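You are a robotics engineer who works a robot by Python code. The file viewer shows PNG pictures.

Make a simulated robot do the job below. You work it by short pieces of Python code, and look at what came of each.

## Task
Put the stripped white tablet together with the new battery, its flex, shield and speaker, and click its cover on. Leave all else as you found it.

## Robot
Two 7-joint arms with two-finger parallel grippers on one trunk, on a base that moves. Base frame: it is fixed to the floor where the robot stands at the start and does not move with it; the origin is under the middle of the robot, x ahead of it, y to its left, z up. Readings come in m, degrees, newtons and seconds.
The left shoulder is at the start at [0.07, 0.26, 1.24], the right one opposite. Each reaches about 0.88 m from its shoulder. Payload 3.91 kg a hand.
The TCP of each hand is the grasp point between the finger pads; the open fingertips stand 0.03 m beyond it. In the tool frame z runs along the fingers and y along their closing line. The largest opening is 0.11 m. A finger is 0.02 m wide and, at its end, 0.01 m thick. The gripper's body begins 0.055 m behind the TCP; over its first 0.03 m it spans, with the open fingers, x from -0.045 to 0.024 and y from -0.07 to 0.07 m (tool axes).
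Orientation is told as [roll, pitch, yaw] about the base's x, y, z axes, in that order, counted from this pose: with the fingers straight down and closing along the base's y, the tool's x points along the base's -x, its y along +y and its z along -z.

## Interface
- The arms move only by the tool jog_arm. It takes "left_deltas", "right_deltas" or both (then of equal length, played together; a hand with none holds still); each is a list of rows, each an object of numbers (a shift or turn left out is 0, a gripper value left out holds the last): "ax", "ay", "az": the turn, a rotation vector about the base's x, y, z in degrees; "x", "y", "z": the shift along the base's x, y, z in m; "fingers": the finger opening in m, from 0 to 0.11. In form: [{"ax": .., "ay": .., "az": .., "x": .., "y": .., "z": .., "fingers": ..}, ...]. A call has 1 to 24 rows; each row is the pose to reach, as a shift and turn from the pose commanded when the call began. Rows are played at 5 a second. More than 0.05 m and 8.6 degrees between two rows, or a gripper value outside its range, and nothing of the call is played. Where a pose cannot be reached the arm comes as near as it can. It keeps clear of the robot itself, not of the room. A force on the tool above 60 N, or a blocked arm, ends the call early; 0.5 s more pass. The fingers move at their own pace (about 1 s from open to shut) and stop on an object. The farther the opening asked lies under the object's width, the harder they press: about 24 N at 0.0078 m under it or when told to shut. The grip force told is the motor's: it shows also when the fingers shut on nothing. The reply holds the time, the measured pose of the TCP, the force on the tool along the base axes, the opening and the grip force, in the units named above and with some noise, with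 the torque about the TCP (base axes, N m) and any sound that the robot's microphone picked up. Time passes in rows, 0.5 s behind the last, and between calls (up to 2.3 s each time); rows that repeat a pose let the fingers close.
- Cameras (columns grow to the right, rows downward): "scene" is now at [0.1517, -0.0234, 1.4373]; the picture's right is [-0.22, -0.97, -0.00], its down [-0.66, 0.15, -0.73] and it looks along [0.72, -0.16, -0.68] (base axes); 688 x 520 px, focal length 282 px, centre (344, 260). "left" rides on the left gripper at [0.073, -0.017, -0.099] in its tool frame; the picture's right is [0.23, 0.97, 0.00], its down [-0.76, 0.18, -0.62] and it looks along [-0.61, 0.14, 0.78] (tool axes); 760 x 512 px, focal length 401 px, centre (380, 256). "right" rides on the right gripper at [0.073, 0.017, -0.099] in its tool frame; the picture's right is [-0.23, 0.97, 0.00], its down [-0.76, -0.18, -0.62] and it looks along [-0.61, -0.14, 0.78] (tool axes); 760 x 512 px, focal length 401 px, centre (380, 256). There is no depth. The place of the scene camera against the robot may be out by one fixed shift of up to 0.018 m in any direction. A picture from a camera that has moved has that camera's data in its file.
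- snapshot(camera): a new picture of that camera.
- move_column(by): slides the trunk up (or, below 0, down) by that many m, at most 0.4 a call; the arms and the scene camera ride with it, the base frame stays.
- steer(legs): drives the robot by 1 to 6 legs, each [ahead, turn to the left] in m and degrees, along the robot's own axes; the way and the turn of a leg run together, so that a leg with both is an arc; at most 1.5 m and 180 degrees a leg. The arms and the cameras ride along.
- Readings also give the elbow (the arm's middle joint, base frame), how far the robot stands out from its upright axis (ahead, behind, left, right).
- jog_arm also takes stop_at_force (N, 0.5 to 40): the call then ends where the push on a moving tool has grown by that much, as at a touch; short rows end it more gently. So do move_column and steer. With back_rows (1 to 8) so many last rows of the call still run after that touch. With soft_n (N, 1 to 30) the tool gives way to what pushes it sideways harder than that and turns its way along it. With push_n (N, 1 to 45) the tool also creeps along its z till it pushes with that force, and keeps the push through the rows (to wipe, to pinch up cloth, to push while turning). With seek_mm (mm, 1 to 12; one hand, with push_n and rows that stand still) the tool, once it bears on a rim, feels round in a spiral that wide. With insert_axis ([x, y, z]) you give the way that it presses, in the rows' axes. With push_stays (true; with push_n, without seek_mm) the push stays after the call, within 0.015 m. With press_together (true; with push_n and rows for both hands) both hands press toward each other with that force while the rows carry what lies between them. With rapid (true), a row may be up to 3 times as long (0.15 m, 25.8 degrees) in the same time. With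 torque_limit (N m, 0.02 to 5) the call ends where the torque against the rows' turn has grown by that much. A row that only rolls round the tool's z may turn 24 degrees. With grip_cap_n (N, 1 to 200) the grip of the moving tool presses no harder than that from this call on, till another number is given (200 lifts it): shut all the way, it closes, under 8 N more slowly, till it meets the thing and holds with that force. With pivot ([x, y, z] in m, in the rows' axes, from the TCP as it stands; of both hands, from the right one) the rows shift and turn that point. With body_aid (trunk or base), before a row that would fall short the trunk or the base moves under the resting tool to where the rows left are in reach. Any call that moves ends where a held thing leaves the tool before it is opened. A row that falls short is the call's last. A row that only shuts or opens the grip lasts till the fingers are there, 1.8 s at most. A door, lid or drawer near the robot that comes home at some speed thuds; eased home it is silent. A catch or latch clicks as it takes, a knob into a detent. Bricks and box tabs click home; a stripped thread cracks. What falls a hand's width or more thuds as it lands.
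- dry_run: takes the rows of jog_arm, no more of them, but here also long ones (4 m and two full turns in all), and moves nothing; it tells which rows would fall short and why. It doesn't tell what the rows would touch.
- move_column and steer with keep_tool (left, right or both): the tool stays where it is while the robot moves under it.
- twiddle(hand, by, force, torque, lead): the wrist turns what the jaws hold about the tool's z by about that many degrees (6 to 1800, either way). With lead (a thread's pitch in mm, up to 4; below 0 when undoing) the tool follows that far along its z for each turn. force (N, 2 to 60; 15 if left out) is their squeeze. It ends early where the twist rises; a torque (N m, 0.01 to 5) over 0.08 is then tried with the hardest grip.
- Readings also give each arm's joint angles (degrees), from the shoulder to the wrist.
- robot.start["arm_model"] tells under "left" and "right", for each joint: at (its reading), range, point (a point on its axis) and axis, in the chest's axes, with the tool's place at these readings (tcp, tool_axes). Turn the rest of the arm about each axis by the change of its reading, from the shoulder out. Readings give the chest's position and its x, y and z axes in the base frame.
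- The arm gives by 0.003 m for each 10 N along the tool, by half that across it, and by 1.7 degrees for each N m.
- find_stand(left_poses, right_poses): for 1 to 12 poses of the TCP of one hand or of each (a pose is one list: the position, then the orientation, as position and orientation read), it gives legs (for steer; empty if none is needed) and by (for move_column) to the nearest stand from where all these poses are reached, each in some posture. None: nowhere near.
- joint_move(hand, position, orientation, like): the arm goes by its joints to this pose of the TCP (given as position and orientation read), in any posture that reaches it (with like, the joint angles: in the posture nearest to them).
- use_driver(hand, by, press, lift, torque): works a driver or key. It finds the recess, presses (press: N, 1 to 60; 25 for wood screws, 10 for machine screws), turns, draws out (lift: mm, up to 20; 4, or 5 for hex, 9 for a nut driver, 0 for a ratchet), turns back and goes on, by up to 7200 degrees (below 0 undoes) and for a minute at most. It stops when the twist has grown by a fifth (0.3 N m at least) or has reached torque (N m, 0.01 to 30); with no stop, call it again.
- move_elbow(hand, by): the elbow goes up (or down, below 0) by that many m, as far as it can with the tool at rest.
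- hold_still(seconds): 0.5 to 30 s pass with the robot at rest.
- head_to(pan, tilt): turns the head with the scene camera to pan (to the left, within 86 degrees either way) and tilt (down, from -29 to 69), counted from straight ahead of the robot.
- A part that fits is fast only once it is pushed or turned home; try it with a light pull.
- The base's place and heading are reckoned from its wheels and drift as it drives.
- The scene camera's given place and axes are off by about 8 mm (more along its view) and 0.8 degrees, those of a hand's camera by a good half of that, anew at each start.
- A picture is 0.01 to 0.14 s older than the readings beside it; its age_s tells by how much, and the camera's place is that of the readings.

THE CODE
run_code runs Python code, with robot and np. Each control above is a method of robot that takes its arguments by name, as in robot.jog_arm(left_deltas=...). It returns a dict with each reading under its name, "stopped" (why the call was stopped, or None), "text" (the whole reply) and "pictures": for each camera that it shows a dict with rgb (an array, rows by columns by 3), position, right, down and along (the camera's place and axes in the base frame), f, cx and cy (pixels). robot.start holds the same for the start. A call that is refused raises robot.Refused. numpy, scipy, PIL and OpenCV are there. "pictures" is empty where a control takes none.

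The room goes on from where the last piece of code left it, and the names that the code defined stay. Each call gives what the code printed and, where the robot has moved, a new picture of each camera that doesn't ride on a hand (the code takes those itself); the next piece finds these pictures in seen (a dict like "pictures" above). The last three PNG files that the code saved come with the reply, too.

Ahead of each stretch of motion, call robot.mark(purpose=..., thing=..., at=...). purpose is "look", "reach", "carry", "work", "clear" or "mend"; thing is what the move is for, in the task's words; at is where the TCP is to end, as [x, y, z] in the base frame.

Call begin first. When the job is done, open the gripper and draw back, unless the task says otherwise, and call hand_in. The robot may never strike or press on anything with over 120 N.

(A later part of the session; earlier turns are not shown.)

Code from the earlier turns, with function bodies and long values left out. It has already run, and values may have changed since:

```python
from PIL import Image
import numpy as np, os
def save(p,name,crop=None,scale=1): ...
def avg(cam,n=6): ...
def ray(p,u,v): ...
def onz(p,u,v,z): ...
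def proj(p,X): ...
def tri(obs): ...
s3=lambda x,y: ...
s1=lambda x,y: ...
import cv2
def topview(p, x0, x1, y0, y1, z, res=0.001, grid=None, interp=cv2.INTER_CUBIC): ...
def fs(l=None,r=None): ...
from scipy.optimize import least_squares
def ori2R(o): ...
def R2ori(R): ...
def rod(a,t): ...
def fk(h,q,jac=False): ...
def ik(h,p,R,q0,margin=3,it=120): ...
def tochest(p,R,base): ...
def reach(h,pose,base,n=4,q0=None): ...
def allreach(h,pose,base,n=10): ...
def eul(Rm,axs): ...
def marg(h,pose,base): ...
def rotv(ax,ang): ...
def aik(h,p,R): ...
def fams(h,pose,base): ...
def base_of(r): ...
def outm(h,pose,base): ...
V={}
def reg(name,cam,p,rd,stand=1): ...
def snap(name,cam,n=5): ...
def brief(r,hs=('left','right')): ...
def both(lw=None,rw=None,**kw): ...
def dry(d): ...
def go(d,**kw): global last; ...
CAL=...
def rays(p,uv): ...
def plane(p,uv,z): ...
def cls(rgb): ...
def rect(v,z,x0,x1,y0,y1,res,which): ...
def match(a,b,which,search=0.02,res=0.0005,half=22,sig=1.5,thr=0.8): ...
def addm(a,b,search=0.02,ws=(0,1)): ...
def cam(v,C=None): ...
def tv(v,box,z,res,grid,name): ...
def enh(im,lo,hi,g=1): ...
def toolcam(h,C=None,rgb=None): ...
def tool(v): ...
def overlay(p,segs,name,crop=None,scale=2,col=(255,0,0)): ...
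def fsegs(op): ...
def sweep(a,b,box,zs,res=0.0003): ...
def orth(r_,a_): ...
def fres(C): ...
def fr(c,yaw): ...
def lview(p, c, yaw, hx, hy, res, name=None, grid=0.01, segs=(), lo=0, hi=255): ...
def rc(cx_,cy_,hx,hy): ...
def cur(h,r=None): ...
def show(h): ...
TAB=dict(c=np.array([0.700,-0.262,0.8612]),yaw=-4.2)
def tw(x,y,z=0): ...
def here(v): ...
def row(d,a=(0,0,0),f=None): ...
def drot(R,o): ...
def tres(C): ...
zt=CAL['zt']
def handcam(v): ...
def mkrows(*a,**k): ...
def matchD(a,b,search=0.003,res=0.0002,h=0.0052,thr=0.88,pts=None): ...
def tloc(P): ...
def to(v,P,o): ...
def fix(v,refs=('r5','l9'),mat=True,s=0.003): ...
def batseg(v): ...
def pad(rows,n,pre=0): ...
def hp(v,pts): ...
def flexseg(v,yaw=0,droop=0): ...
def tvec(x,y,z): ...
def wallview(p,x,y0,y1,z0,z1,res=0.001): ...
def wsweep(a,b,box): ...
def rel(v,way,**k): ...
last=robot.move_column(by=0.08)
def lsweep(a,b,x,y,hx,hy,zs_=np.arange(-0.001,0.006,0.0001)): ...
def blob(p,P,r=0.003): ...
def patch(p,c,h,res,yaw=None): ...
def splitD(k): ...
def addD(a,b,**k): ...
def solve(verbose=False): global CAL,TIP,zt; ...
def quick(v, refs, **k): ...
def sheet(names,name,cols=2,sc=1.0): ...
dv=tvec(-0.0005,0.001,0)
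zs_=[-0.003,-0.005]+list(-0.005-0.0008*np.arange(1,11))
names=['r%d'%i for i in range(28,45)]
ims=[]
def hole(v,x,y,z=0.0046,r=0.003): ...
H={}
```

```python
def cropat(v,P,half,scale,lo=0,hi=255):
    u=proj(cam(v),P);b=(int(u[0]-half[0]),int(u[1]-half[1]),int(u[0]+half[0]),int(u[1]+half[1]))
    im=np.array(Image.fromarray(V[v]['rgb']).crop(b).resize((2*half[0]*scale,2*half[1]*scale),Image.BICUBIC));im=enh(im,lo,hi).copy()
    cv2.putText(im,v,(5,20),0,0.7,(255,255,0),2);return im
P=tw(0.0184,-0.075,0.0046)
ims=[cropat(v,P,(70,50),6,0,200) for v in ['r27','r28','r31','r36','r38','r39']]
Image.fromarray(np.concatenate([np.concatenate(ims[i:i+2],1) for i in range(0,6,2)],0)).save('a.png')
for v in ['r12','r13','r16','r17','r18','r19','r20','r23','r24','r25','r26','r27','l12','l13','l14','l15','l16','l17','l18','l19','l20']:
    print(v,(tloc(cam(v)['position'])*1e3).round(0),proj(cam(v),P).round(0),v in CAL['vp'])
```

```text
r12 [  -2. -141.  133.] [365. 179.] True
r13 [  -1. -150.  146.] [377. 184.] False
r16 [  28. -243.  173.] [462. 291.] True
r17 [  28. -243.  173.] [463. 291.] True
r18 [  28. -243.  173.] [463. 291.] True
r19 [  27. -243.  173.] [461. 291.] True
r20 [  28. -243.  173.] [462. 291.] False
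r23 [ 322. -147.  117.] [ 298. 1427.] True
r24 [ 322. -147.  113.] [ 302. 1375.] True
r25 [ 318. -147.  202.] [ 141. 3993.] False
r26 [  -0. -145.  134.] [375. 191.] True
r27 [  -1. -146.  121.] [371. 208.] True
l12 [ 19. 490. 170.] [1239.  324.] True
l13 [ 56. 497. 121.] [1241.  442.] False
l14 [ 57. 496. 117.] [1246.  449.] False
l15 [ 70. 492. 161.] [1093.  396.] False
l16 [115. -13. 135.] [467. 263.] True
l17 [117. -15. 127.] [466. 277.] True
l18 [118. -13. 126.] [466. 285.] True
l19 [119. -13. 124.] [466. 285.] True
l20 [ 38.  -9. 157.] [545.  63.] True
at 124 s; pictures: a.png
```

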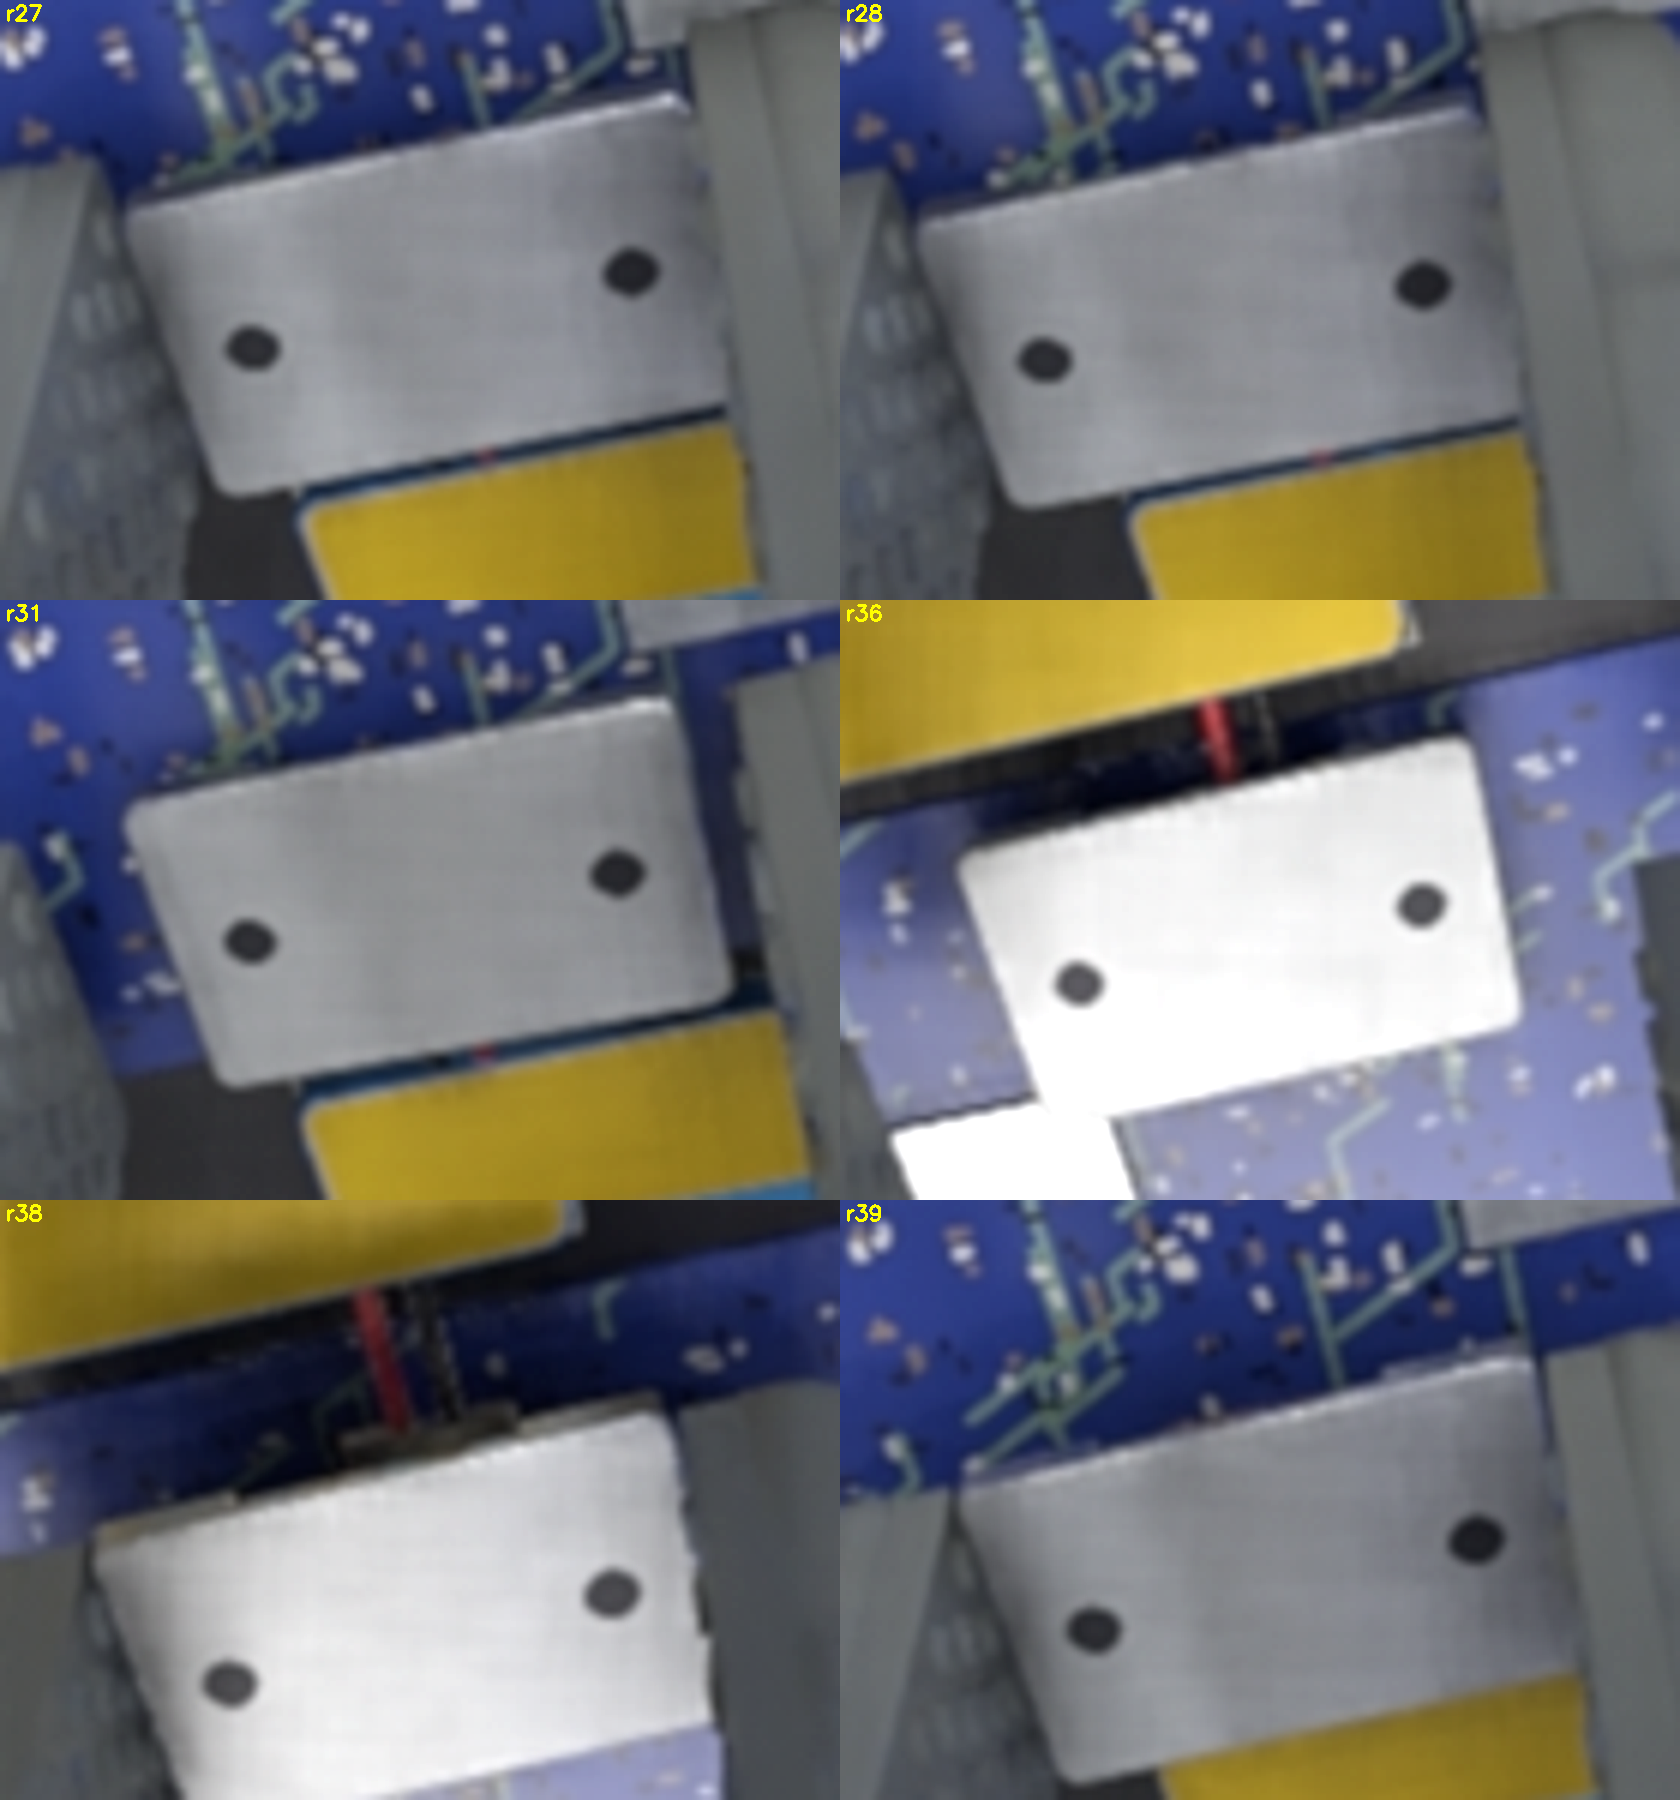

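```python
def edge(v,a,b,z,w=0.0015,sign=0,ch=None,res=0.00005):
    # edge between tablet points a,b (mm): returns offset (mm) along the left normal
    a=np.array(a)*1e-3;b=np.array(b)*1e-3;t=(b-a)/np.linalg.norm(b-a);n=np.array([-t[1],t[0]])
    s=np.linspace(0,1,60);o=np.arange(-w,w,res);Q=a+(b-a)*s[:,None,None]+n*o[None,:,None]
    c,ex,ey=fr(TAB['c'],TAB['yaw']);P=c+Q[...,:1]*ex+Q[...,1:]*ey+[0,0,z*1e-3]
    uv=proj(cam(v),P).astype(np.float32);im=cv2.remap(V[v]['rgb'].astype(np.float32),uv[...,0]-.5,uv[...,1]-.5,cv2.INTER_CUBIC)
    pr=(im.mean(2) if ch is None else im@np.array(ch)).mean(0);g=np.gradient(cv2.GaussianBlur(pr[None].astype(np.float32),(0,0),2)[0]);g=g*sign if sign else abs(g)
    return round(o[np.argmax(g)]*1e3,2)
for v in ['r5','r12','r16','r31','r40','r43','r44','l16','l20','r36','r37']:
    c=tloc(cam(v)['position'])*1e3
    print(v,c.round(0),'can +y edge',round(-86+edge(v,(-16,-86),(-6,-86),2.4,sign=-1,ch=(1,0,0)),2),'can +x edge',round(3.3-edge(v,(3.3,-106),(3.3,-96),2.4,sign=1,ch=(1,0,0)),2),'tan',round((-86-c[1])/c[2],2),round((3.3-c[0])/c[2],2))
ims=[]
for v in ['r5','r16','l16','l20','r11']:
    im=lview(cam(v),tw(0.0184,-0.075,0.0035),TAB['yaw'],0.022,0.016,0.00009,None,grid=0.005,segs=[rc(0,0,0.005,0.004)])
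    cv2.putText(im,v,(5,40),0,0.7,(255,255,0),2);ims.append(im)
Image.fromarray(np.concatenate(ims,1)).save('a.png')
```

```text
r5 [  19. -146.  192.] can +y edge -86.35 can +x edge 3.6 tan 0.31 -0.08
r12 [  -2. -141.  133.] can +y edge -86.35 can +x edge 3.7 tan 0.41 0.04
r16 [  28. -243.  173.] can +y edge -86.1 can +x edge 3.65 tan 0.91 -0.14
r31 [  -0. -144.  126.] can +y edge -86.35 can +x edge 3.85 tan 0.46 0.03
r40 [  -0. -142.  121.] can +y edge -86.35 can +x edge 3.75 tan 0.47 0.03
r43 [   1. -142.  145.] can +y edge -86.4 can +x edge 3.75 tan 0.38 0.02
r44 [  32. -242.  181.] can +y edge -86.1 can +x edge 3.7 tan 0.87 -0.16
l16 [115. -13. 135.] can +y edge -85.8 can +x edge 3.8 tan -0.54 -0.83
l20 [ 38.  -9. 157.] can +y edge -86.4 can +x edge 3.85 tan -0.49 -0.22
r36 [ 36. -10. 142.] can +y edge -86.5 can +x edge 4.15 tan -0.53 -0.23
r37 [ 35. -10. 122.] can +y edge -85.4 can +x edge 4.05 tan -0.62 -0.26
at 124 s; pictures: a.png
```

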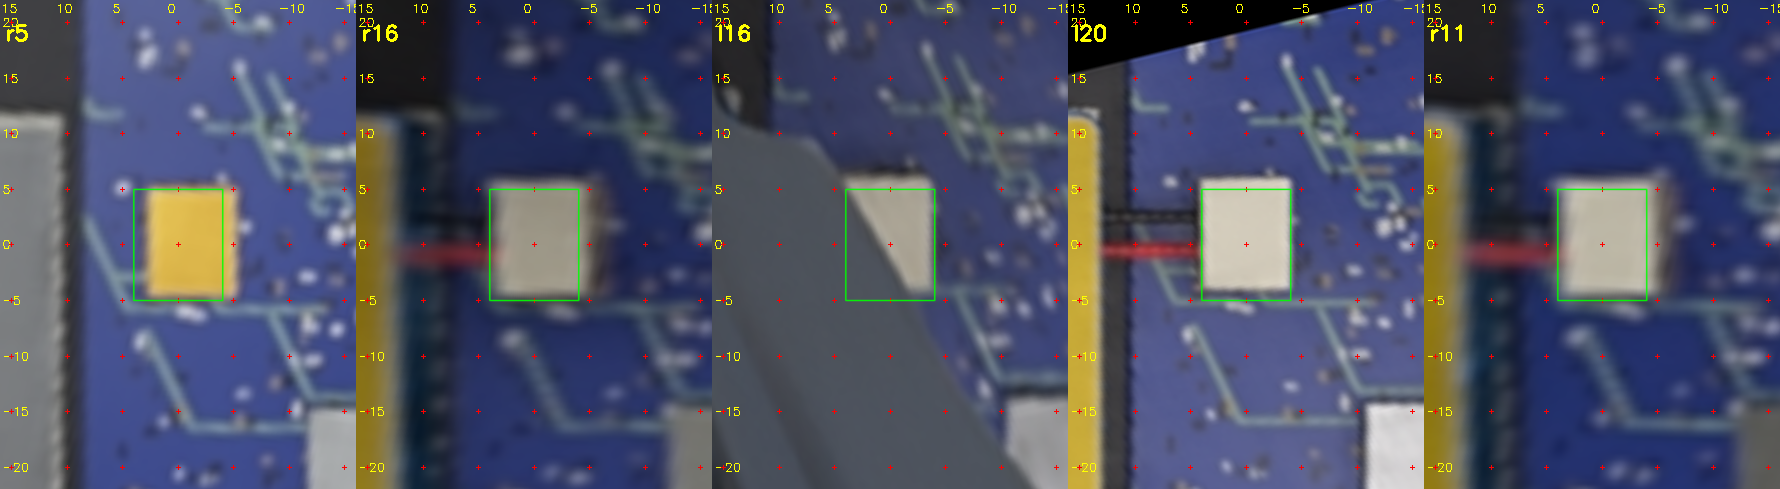

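```python
def holeW(v,P,r=0.003):
    res=0.00005;P=np.array(P,float)
    for it in range(4):
        im=lview(cam(v),P,0,r,r,res,grid=None).astype(np.float32).mean(2)
        n=im.shape[0];A,B=np.meshgrid(r-np.arange(n)*res,r-np.arange(im.shape[1])*res,indexing='ij')
        rr=np.hypot(A,B);bg=np.median(im[(rr>0.0023)&(rr<0.003)]);w=np.clip((bg-im)/(bg-im[rr<0.002].min())-0.3,0,None)*(rr<0.0026)
        P[0]+=(w*A).sum()/w.sum();P[1]+=(w*B).sum()/w.sum()
    return P
P0=onz(cam('r22'),411,1319-1040,0.8596);print(P0)
ims=[]
for v in ['l2','l3','r21','r22','r23','r24']:
    im=lview(cam(v),P0,0,0.03,0.03,0.00012,None,grid=0.01);cv2.putText(im,v,(5,40),0,0.7,(255,255,0),2);ims.append(im);print(v,cam(v)['position'].round(3),v in CAL['vp'])
Image.fromarray(np.concatenate([np.concatenate(ims[i:i+3],1) for i in (0,3)],0)).save('a.png')
ims=[cropat(v,P0,(70,50),6,0,200) for v in ['r22','r23','r24']]
ims.append(np.array(Image.fromarray(V['r25']['rgb']).crop((305,150,445,250)).resize((840,600),Image.BICUBIC)))
Image.fromarray(np.concatenate([np.concatenate(ims[i:i+2],1) for i in (0,2)],0)).save('b.png')
```

```text
[ 1.0808 -0.4522  0.8596]
l2 [ 0.896 -0.241  1.109] True
l3 [ 0.896 -0.242  1.198] True
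r21 [ 0.932 -0.436  1.101] True
r22 [ 0.932 -0.436  1.023] True
r23 [ 1.011 -0.432  0.98 ] True
r24 [ 1.011 -0.432  0.975] True
at 124 s; pictures: a.png, b.png
```

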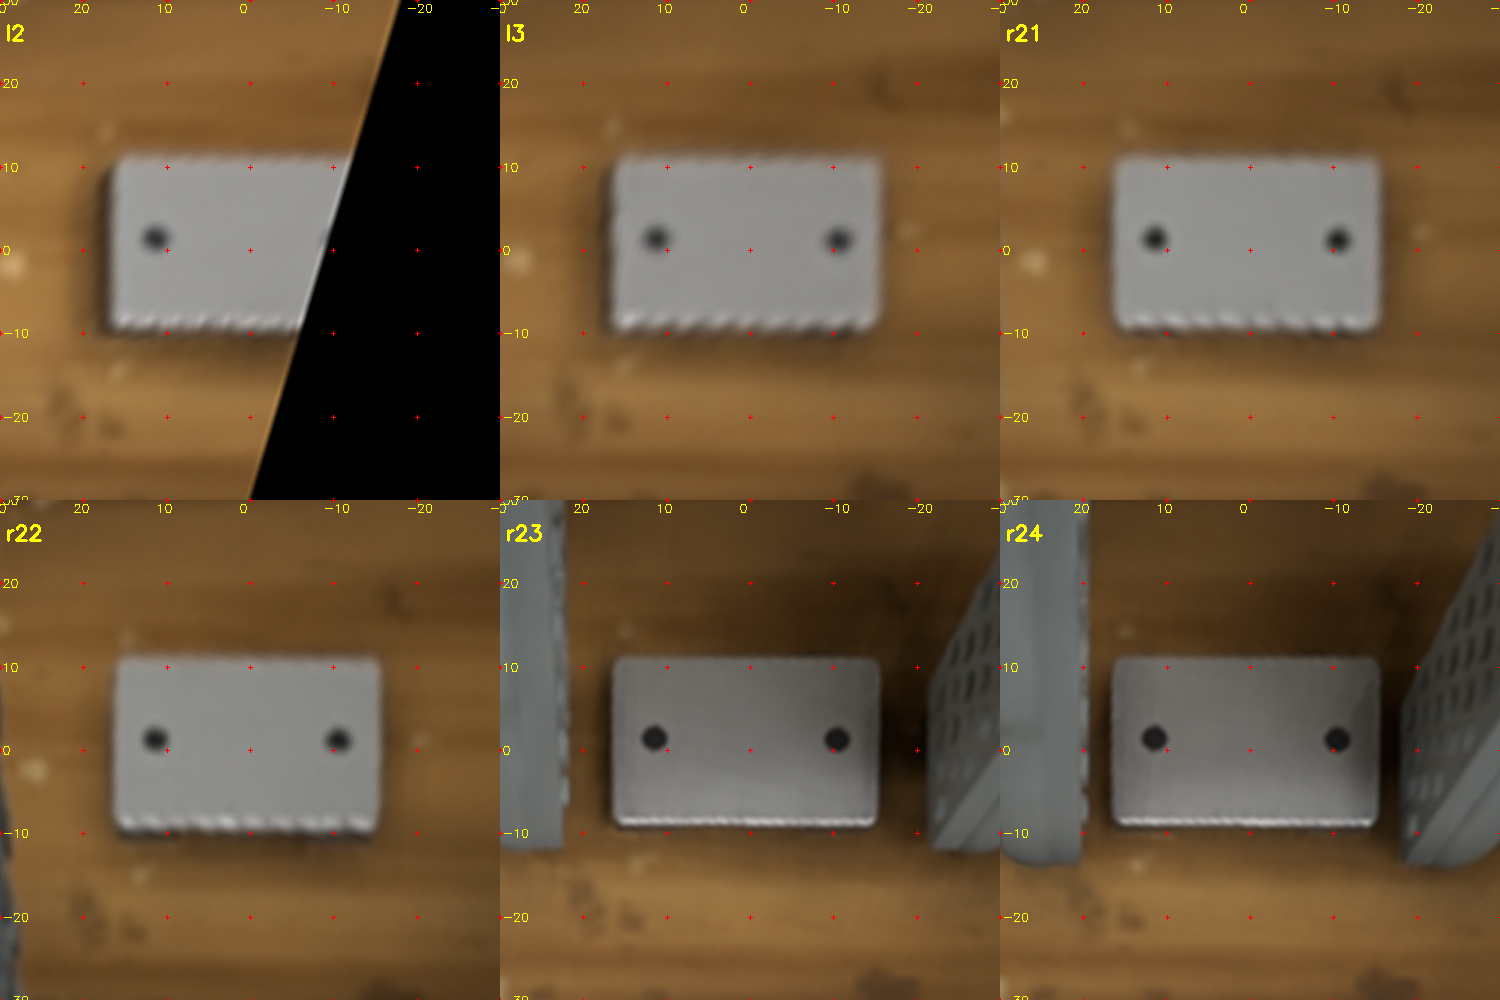

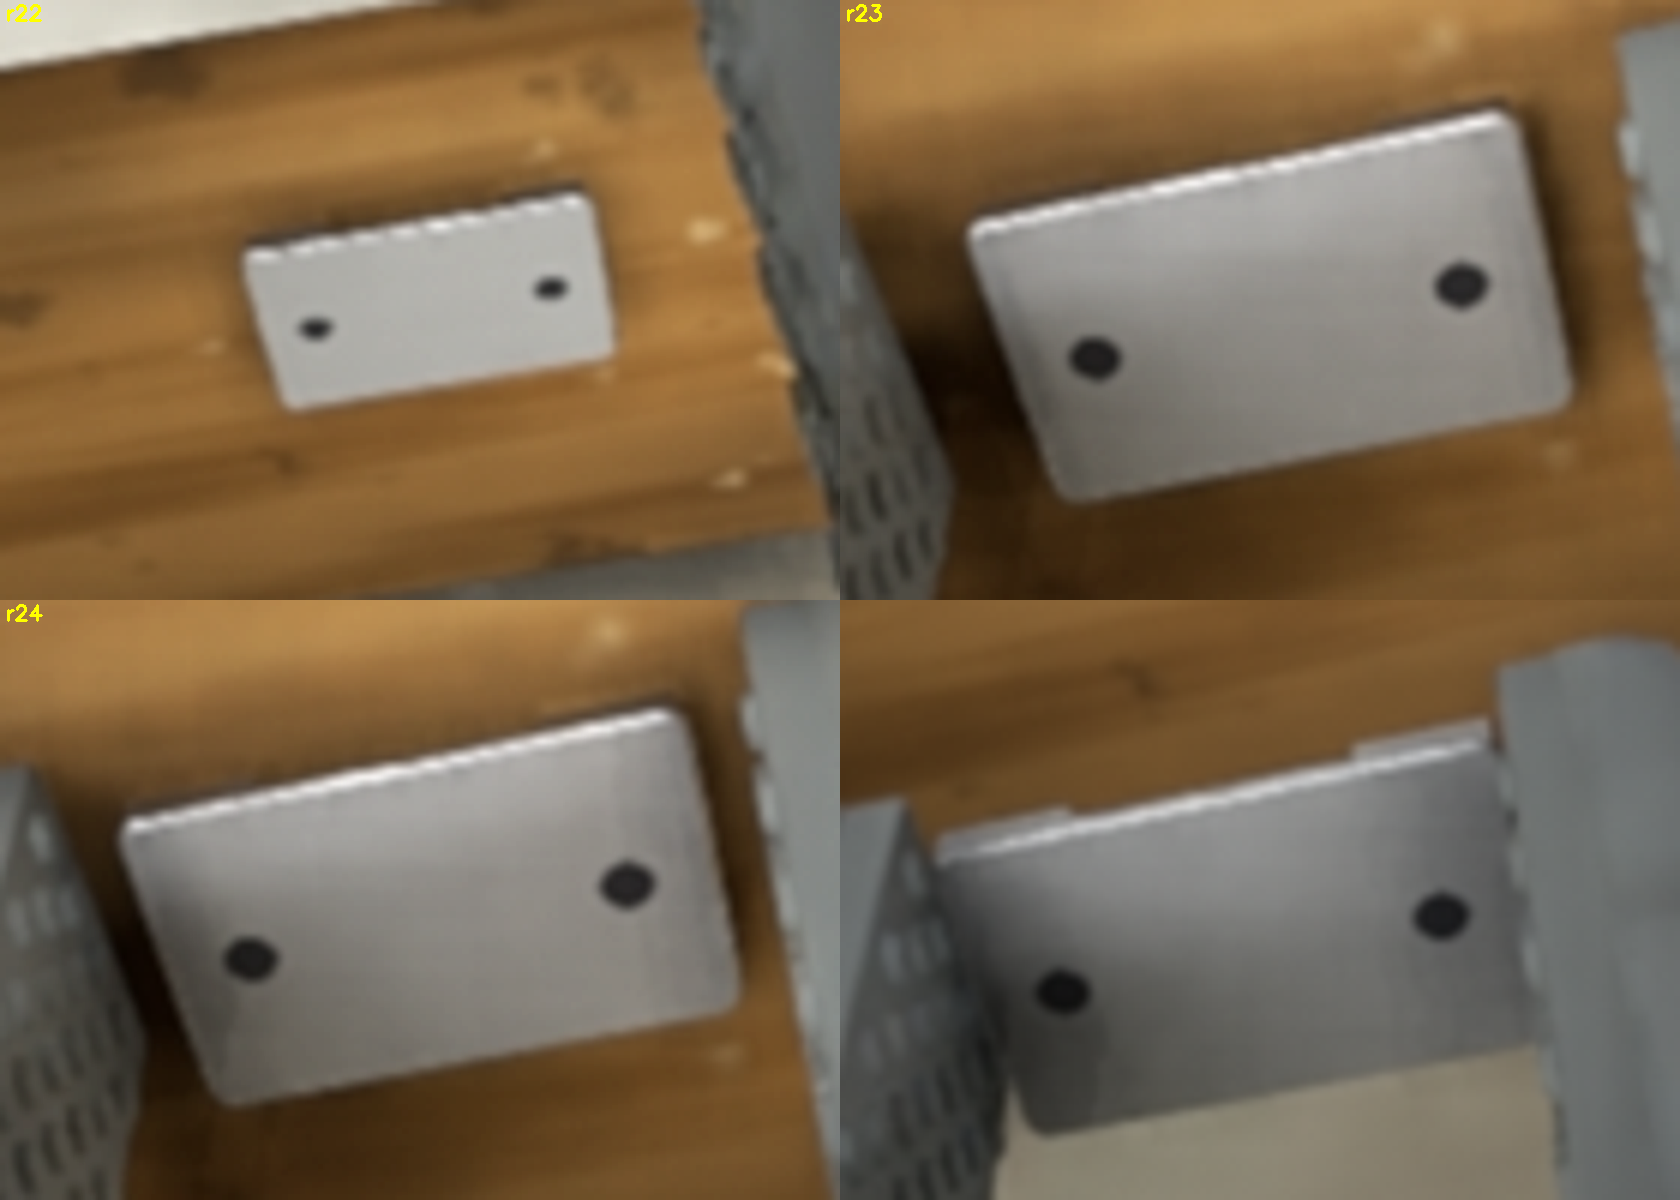

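```python
snap('s16','scene')
ims=[]
for v in ['r21','r22','l2','l3','r4','r3']:
    im=lview(cam(v),[0.985,-0.41,0.870],0,0.10,0.17,0.00045,None,grid=0.02);cv2.putText(im,v,(5,40),0,0.7,(255,255,0),2);ims.append(im)
Image.fromarray(np.concatenate([np.concatenate(ims[i:i+2],1) for i in (0,2,4)],0)).save('a.png')
save(V['s2'],'b.png',crop=(325,150,475,250),scale=9)
save(V['s16'],'c.png',crop=(325,180,475,280),scale=9)
```

```text
at 124 s; pictures: a.png, b.png, c.png
```

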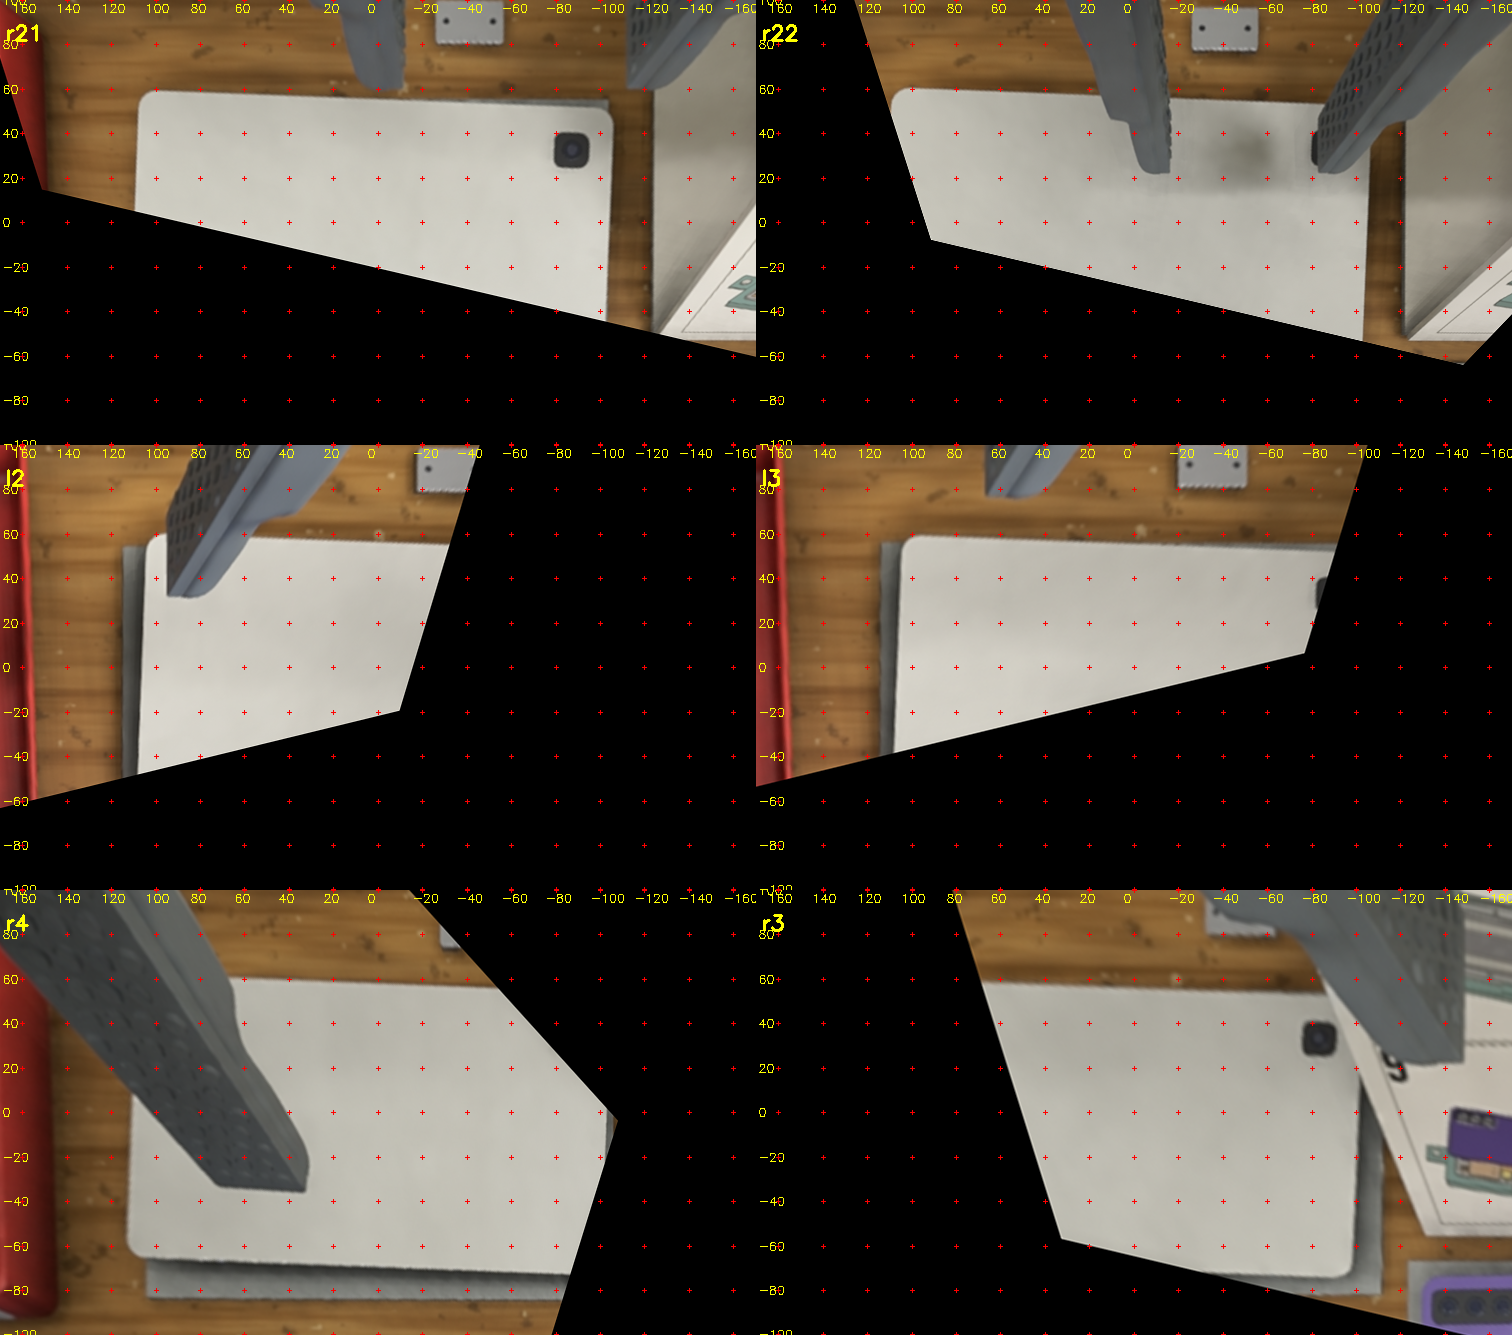

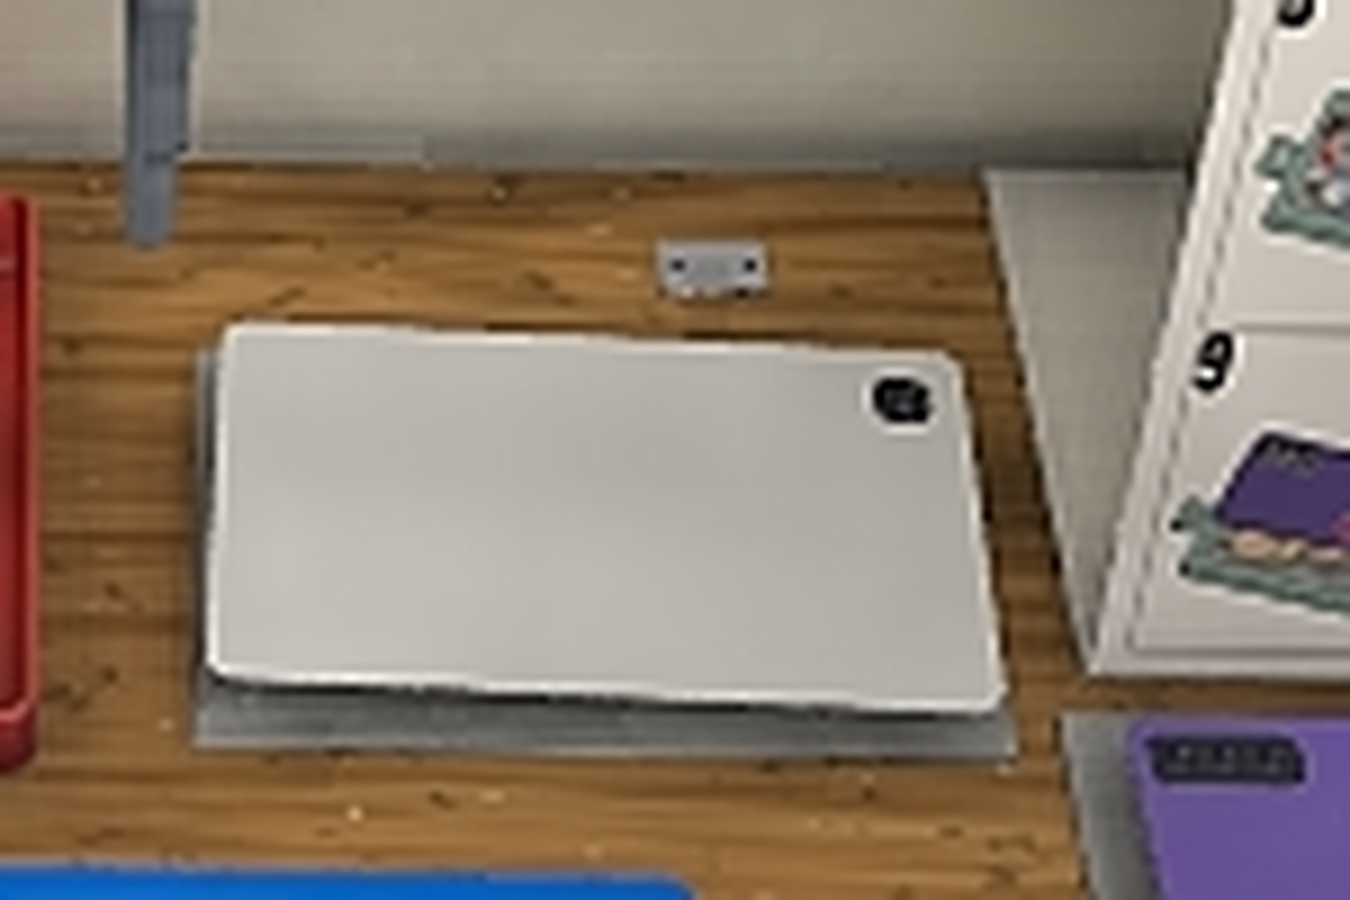

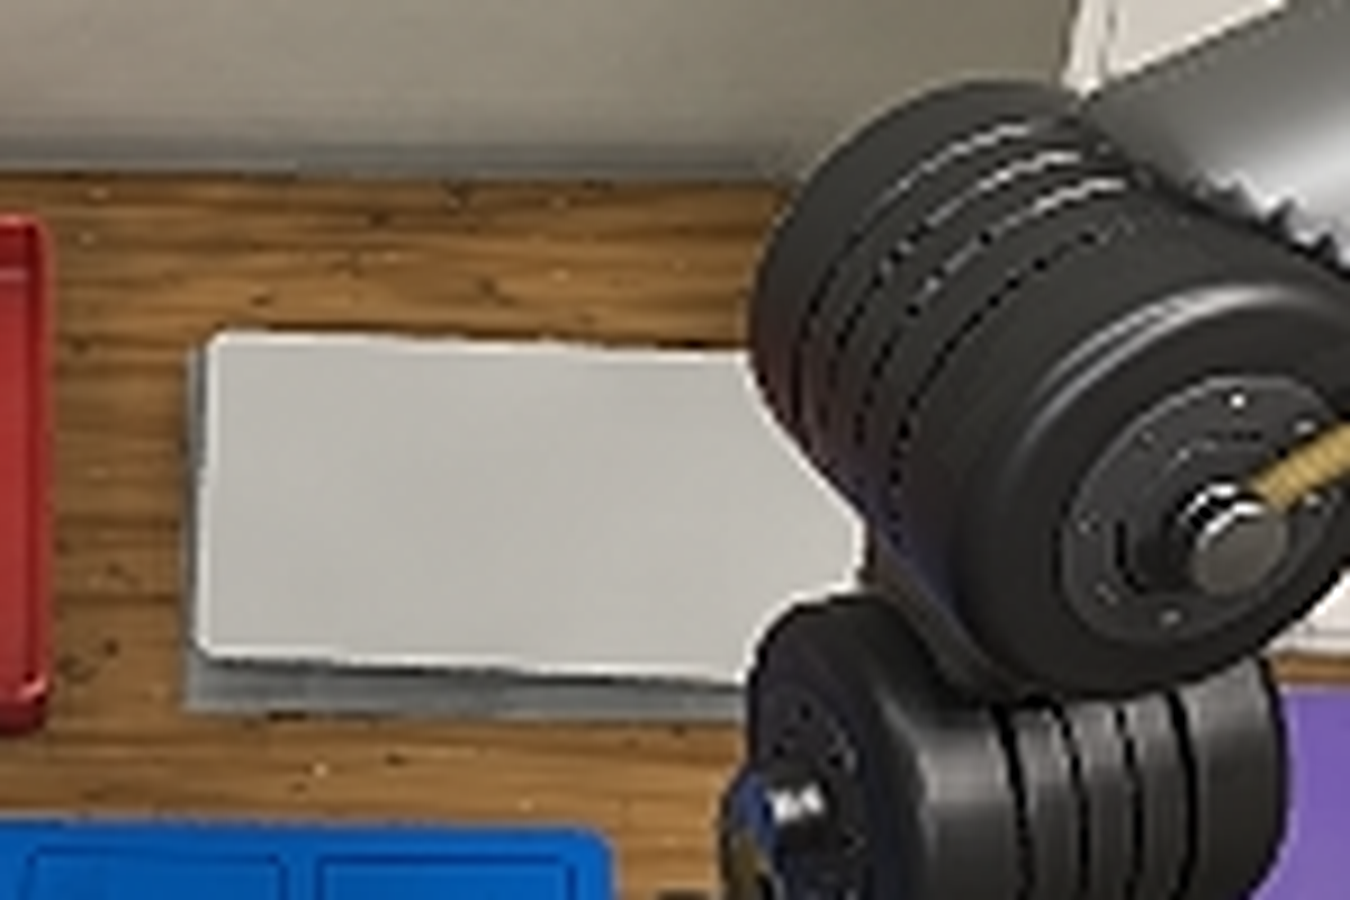

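```python
def edgepx(v,A,B,n,w=0.005,sign=-1,ch=(0.2,0.2,0.6),seg=0.004,ming=8):
    # edge points near the 3D segment A-B; n: outward normal; returns pixel list
    A,B,n=map(np.array,(A,B,n));L=np.linalg.norm(B-A);t=(B-A)/L;out=[];c=cam(v);img=V[v]['rgb'].astype(np.float32);Hh,Ww=img.shape[:2]
    o=np.arange(-w,w,0.00008)
    for s in np.arange(seg/2,L,seg):
        Q=A+t*(s+np.linspace(-seg/2,seg/2,9))[:,None,None]+n*o[None,:,None];uv=proj(c,Q).astype(np.float32)
        if uv.min()<3 or uv[...,0].max()>Ww-3 or uv[...,1].max()>Hh-3: continue
        pr=(cv2.remap(img,uv[...,0]-.5,uv[...,1]-.5,cv2.INTER_CUBIC)@np.array(ch)).mean(0)
        g=np.gradient(cv2.GaussianBlur(pr[None].astype(np.float32),(0,0),3)[0])*sign;k=int(np.argmax(g))
        if k<12 or k>len(o)-13 or pr[max(k-25,0):k-8].mean()<165 and sign<0 and ming==8: continue
        if (pr[k-12]-pr[k+12])*-sign<30: continue
        out.append(proj(c,A+t*s+n*o[k]))
    return np.array(out)
def sides(q):
    c,ex,ey=fr(q[:3],q[3]);hx,hy=q[4]/2,q[5]/2;m=0.010
    return [(c+ex*hx-ey*(hy-m),c+ex*hx+ey*(hy-m),ex),(c-ex*hx-ey*(hy-m),c-ex*hx+ey*(hy-m),-ex),(c+ey*hy-ex*(hx-m),c+ey*hy+ex*(hx-m),ey),(c-ey*hy-ex*(hx-m),c-ey*hy+ex*(hx-m),-ey)]
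q=np.array([0.978,-0.406,0.873,-1.7,0.125,0.208])
for w in (0.006,0.003):
    E=[]
    for v in ['r21','r22','l2','l3','r4','r3','r23','r25']:
        for i,(A,B,n) in enumerate(sides(q)):
            e=edgepx(v,A,B,n,w)
            if len(e)>=4:E.append((v,i,e))
    def f(q):
        S=sides(q);return np.concatenate([((plane(cam(v),e,q[2])-S[i][0])@S[i][2])/0.0003 for v,i,e in E])
    q=least_squares(f,q,loss='cauchy',x_scale=[1e-3,1e-3,1e-3,0.3,1e-3,1e-3]).x;print(q.round(4))
S=sides(q)
for v,i,e in E:
    r_=((plane(cam(v),e,q[2])-S[i][0])@S[i][2])*1e3;print(v,i,len(e),np.median(r_).round(2),np.std(r_).round(2))
COV=q.copy()
```

```text
[ 0.9761 -0.4073  0.8743 -2.2324  0.1253  0.2101]
[ 0.9761 -0.4073  0.8743 -2.2322  0.1253  0.2101]
r21 0 45 -0.11 0.06
r21 2 10 -0.2 0.04
r21 3 18 -0.04 0.06
r22 0 15 -0.03 0.04
r22 3 15 -0.05 0.06
l2 0 21 0.05 0.07
l2 2 23 0.05 0.08
l3 0 44 0.05 0.07
l3 2 20 0.01 0.06
r4 0 27 0.04 0.04
r4 1 46 -0.03 0.09
r4 2 5 0.04 0.04
r3 0 6 0.05 0.07
r3 1 7 -0.03 0.06
r3 3 17 0.04 0.14
r23 0 31 -0.03 0.07
r25 0 26 -1.23 0.04
at 124 s; pictures: none, as the robot has not moved
```

```python
def boardsegs(y=-0.535,x0=0.935,x1=1.07,z1=1.11):
    return [[[x0,y,zt],[x1,y,z1]],[[x0,y,zt],[1.13,y,zt]],[[x0,y,zt],[x0,y-0.1,zt]]]
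zt=CAL['zt']
ims=[overlay(cam(v),boardsegs(),None,scale=1) for v in ['r21','r22','r3','r23']]
Image.fromarray(np.concatenate([np.concatenate(ims[i:i+2],1) for i in (0,2)],0)).save('a.png')
overlay(cam('s2'),boardsegs(),'b.png',crop=(400,60,560,250),scale=5)
print(zt,CAL['zm'],CAL['zd'])
```

```text
0.8562590376919399 0.8581878509617945 0.8620606406804076
at 124 s; pictures: a.png, b.png
```

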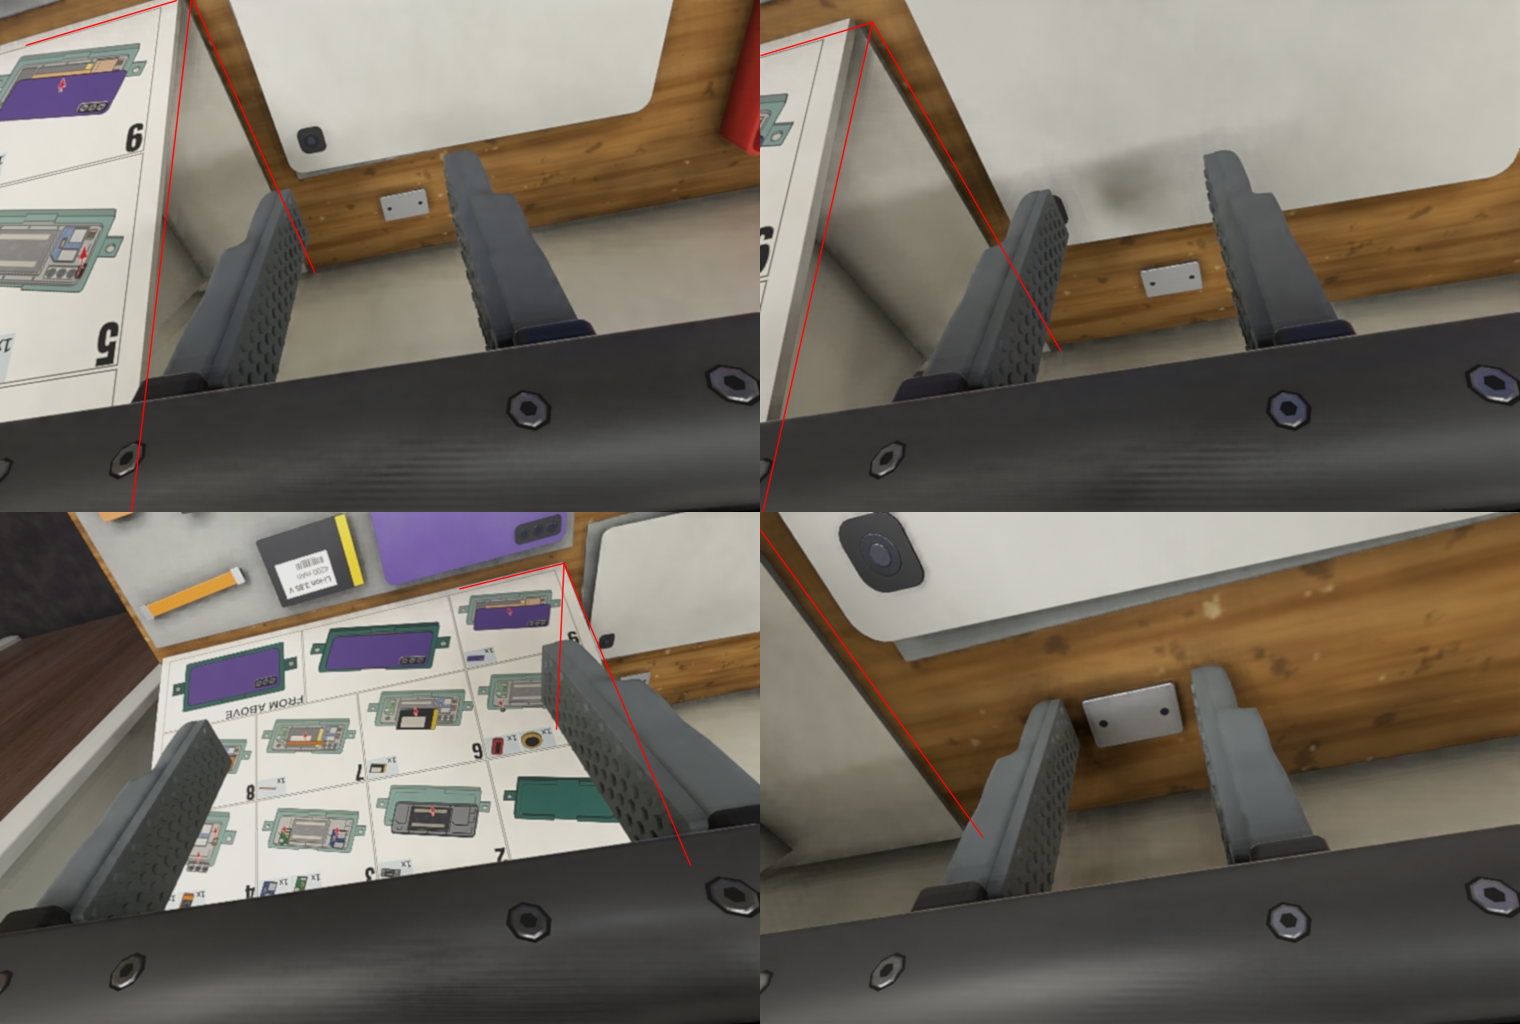

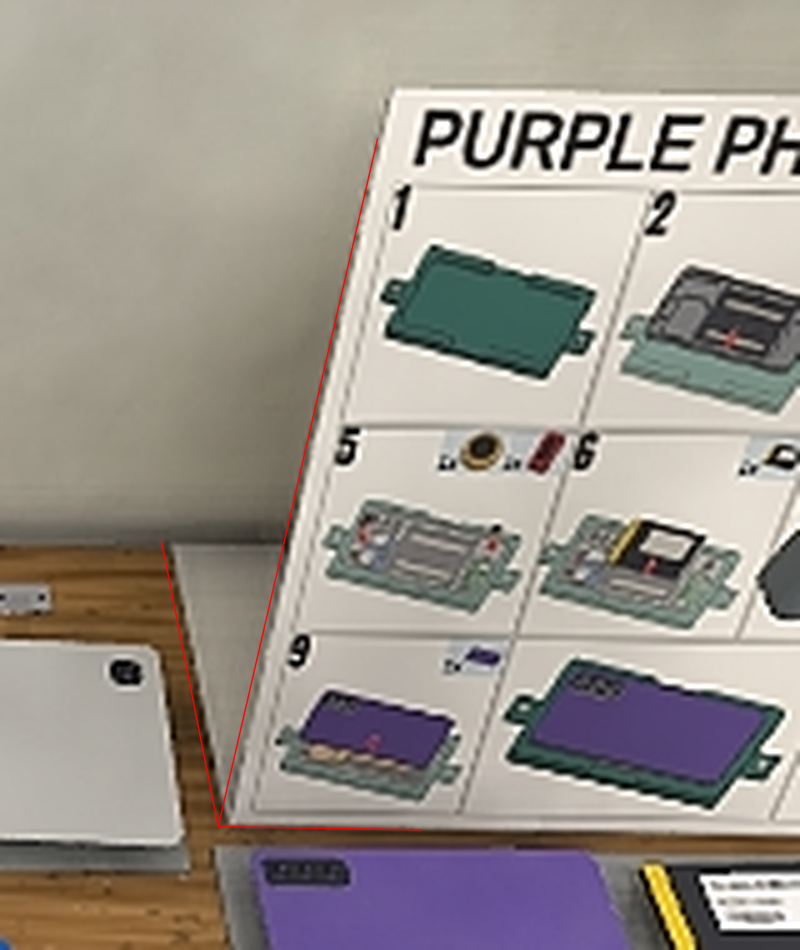

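```python
A,e=tri([(cam('r22'),91,19),(cam('r3'),561,52),(cam('s2'),445.2,224.4)]);print(A.round(4),e)
B,e=tri([(cam('r21'),134,138),(cam('r3'),573,126),(cam('s2'),459.6,190.4)]);print(B.round(4),e)
C,e=tri([(cam('r21'),106,345),(cam('s2'),469.4,149.6)]);print(C.round(4),e)
n=np.cross(C-A,[0,1,0]);n/=np.linalg.norm(n);print(n,np.degrees(np.arctan2(*(C-A)[[0,2]])))
for v,u in [('r21',(177,0)),('r21',(137,395)),('r22',(91,19)),('r22',(0,345)),('s2',(478.6,77.6))]:
    o,d_=ray(cam(v),*u);print(v,(o+d_*((A-o)@n)/(d_@n)).round(4))
# red tray, right rim
for z in (0.875,0.88,0.885,0.89):
    print(z,[onz(cam(v),*u,z).round(4)[:2].tolist() for v,u in [('l2',(307,248)),('l3',(1081-760,186)),('s2',(657/2,344/2))]])
ims=[]
for v in ['r21','r4','l2','l3']:
    im=lview(cam(v),[0.99,-0.24,0.88],0,0.13,0.07,0.0004,None,grid=0.02);cv2.putText(im,v,(5,40),0,0.7,(255,255,0),2);ims.append(im)
Image.fromarray(np.concatenate(ims,1)).save('a.png')
```

```text
[ 0.9334 -0.5384  0.861 ] [array([3.2, 3.2]), array([ 1.2, -0.4]), array([0.6, 0.3])]
[ 0.9749 -0.5528  0.9354] [array([ 1.2, -0.4]), array([0.3, 0.3]), array([0.3, 0.1])]
[ 1.0176 -0.5521  1.0127] [array([ 0.3, -1.2]), array([ 0.1, -0.2])]
[-0.8743  0.      0.4854] 29.040354400922677
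r21 [ 0.9348 -0.5401  0.8634]
r21 [ 1.0266 -0.5379  1.0289]
r22 [ 0.9323 -0.5402  0.859 ]
r22 [ 0.9879 -0.5451  0.9592]
s2 [ 1.079  -0.537   1.1232]
0.875 [[1.0824, -0.2497], [1.0801, -0.2503], [1.0886, -0.2487]]
0.88 [[1.0784, -0.2495], [1.0772, -0.2502], [1.0834, -0.2491]]
0.885 [[1.0744, -0.2493], [1.0743, -0.2501], [1.0782, -0.2494]]
0.89 [[1.0704, -0.2492], [1.0715, -0.25], [1.073, -0.2498]]
at 124 s; pictures: a.png
```

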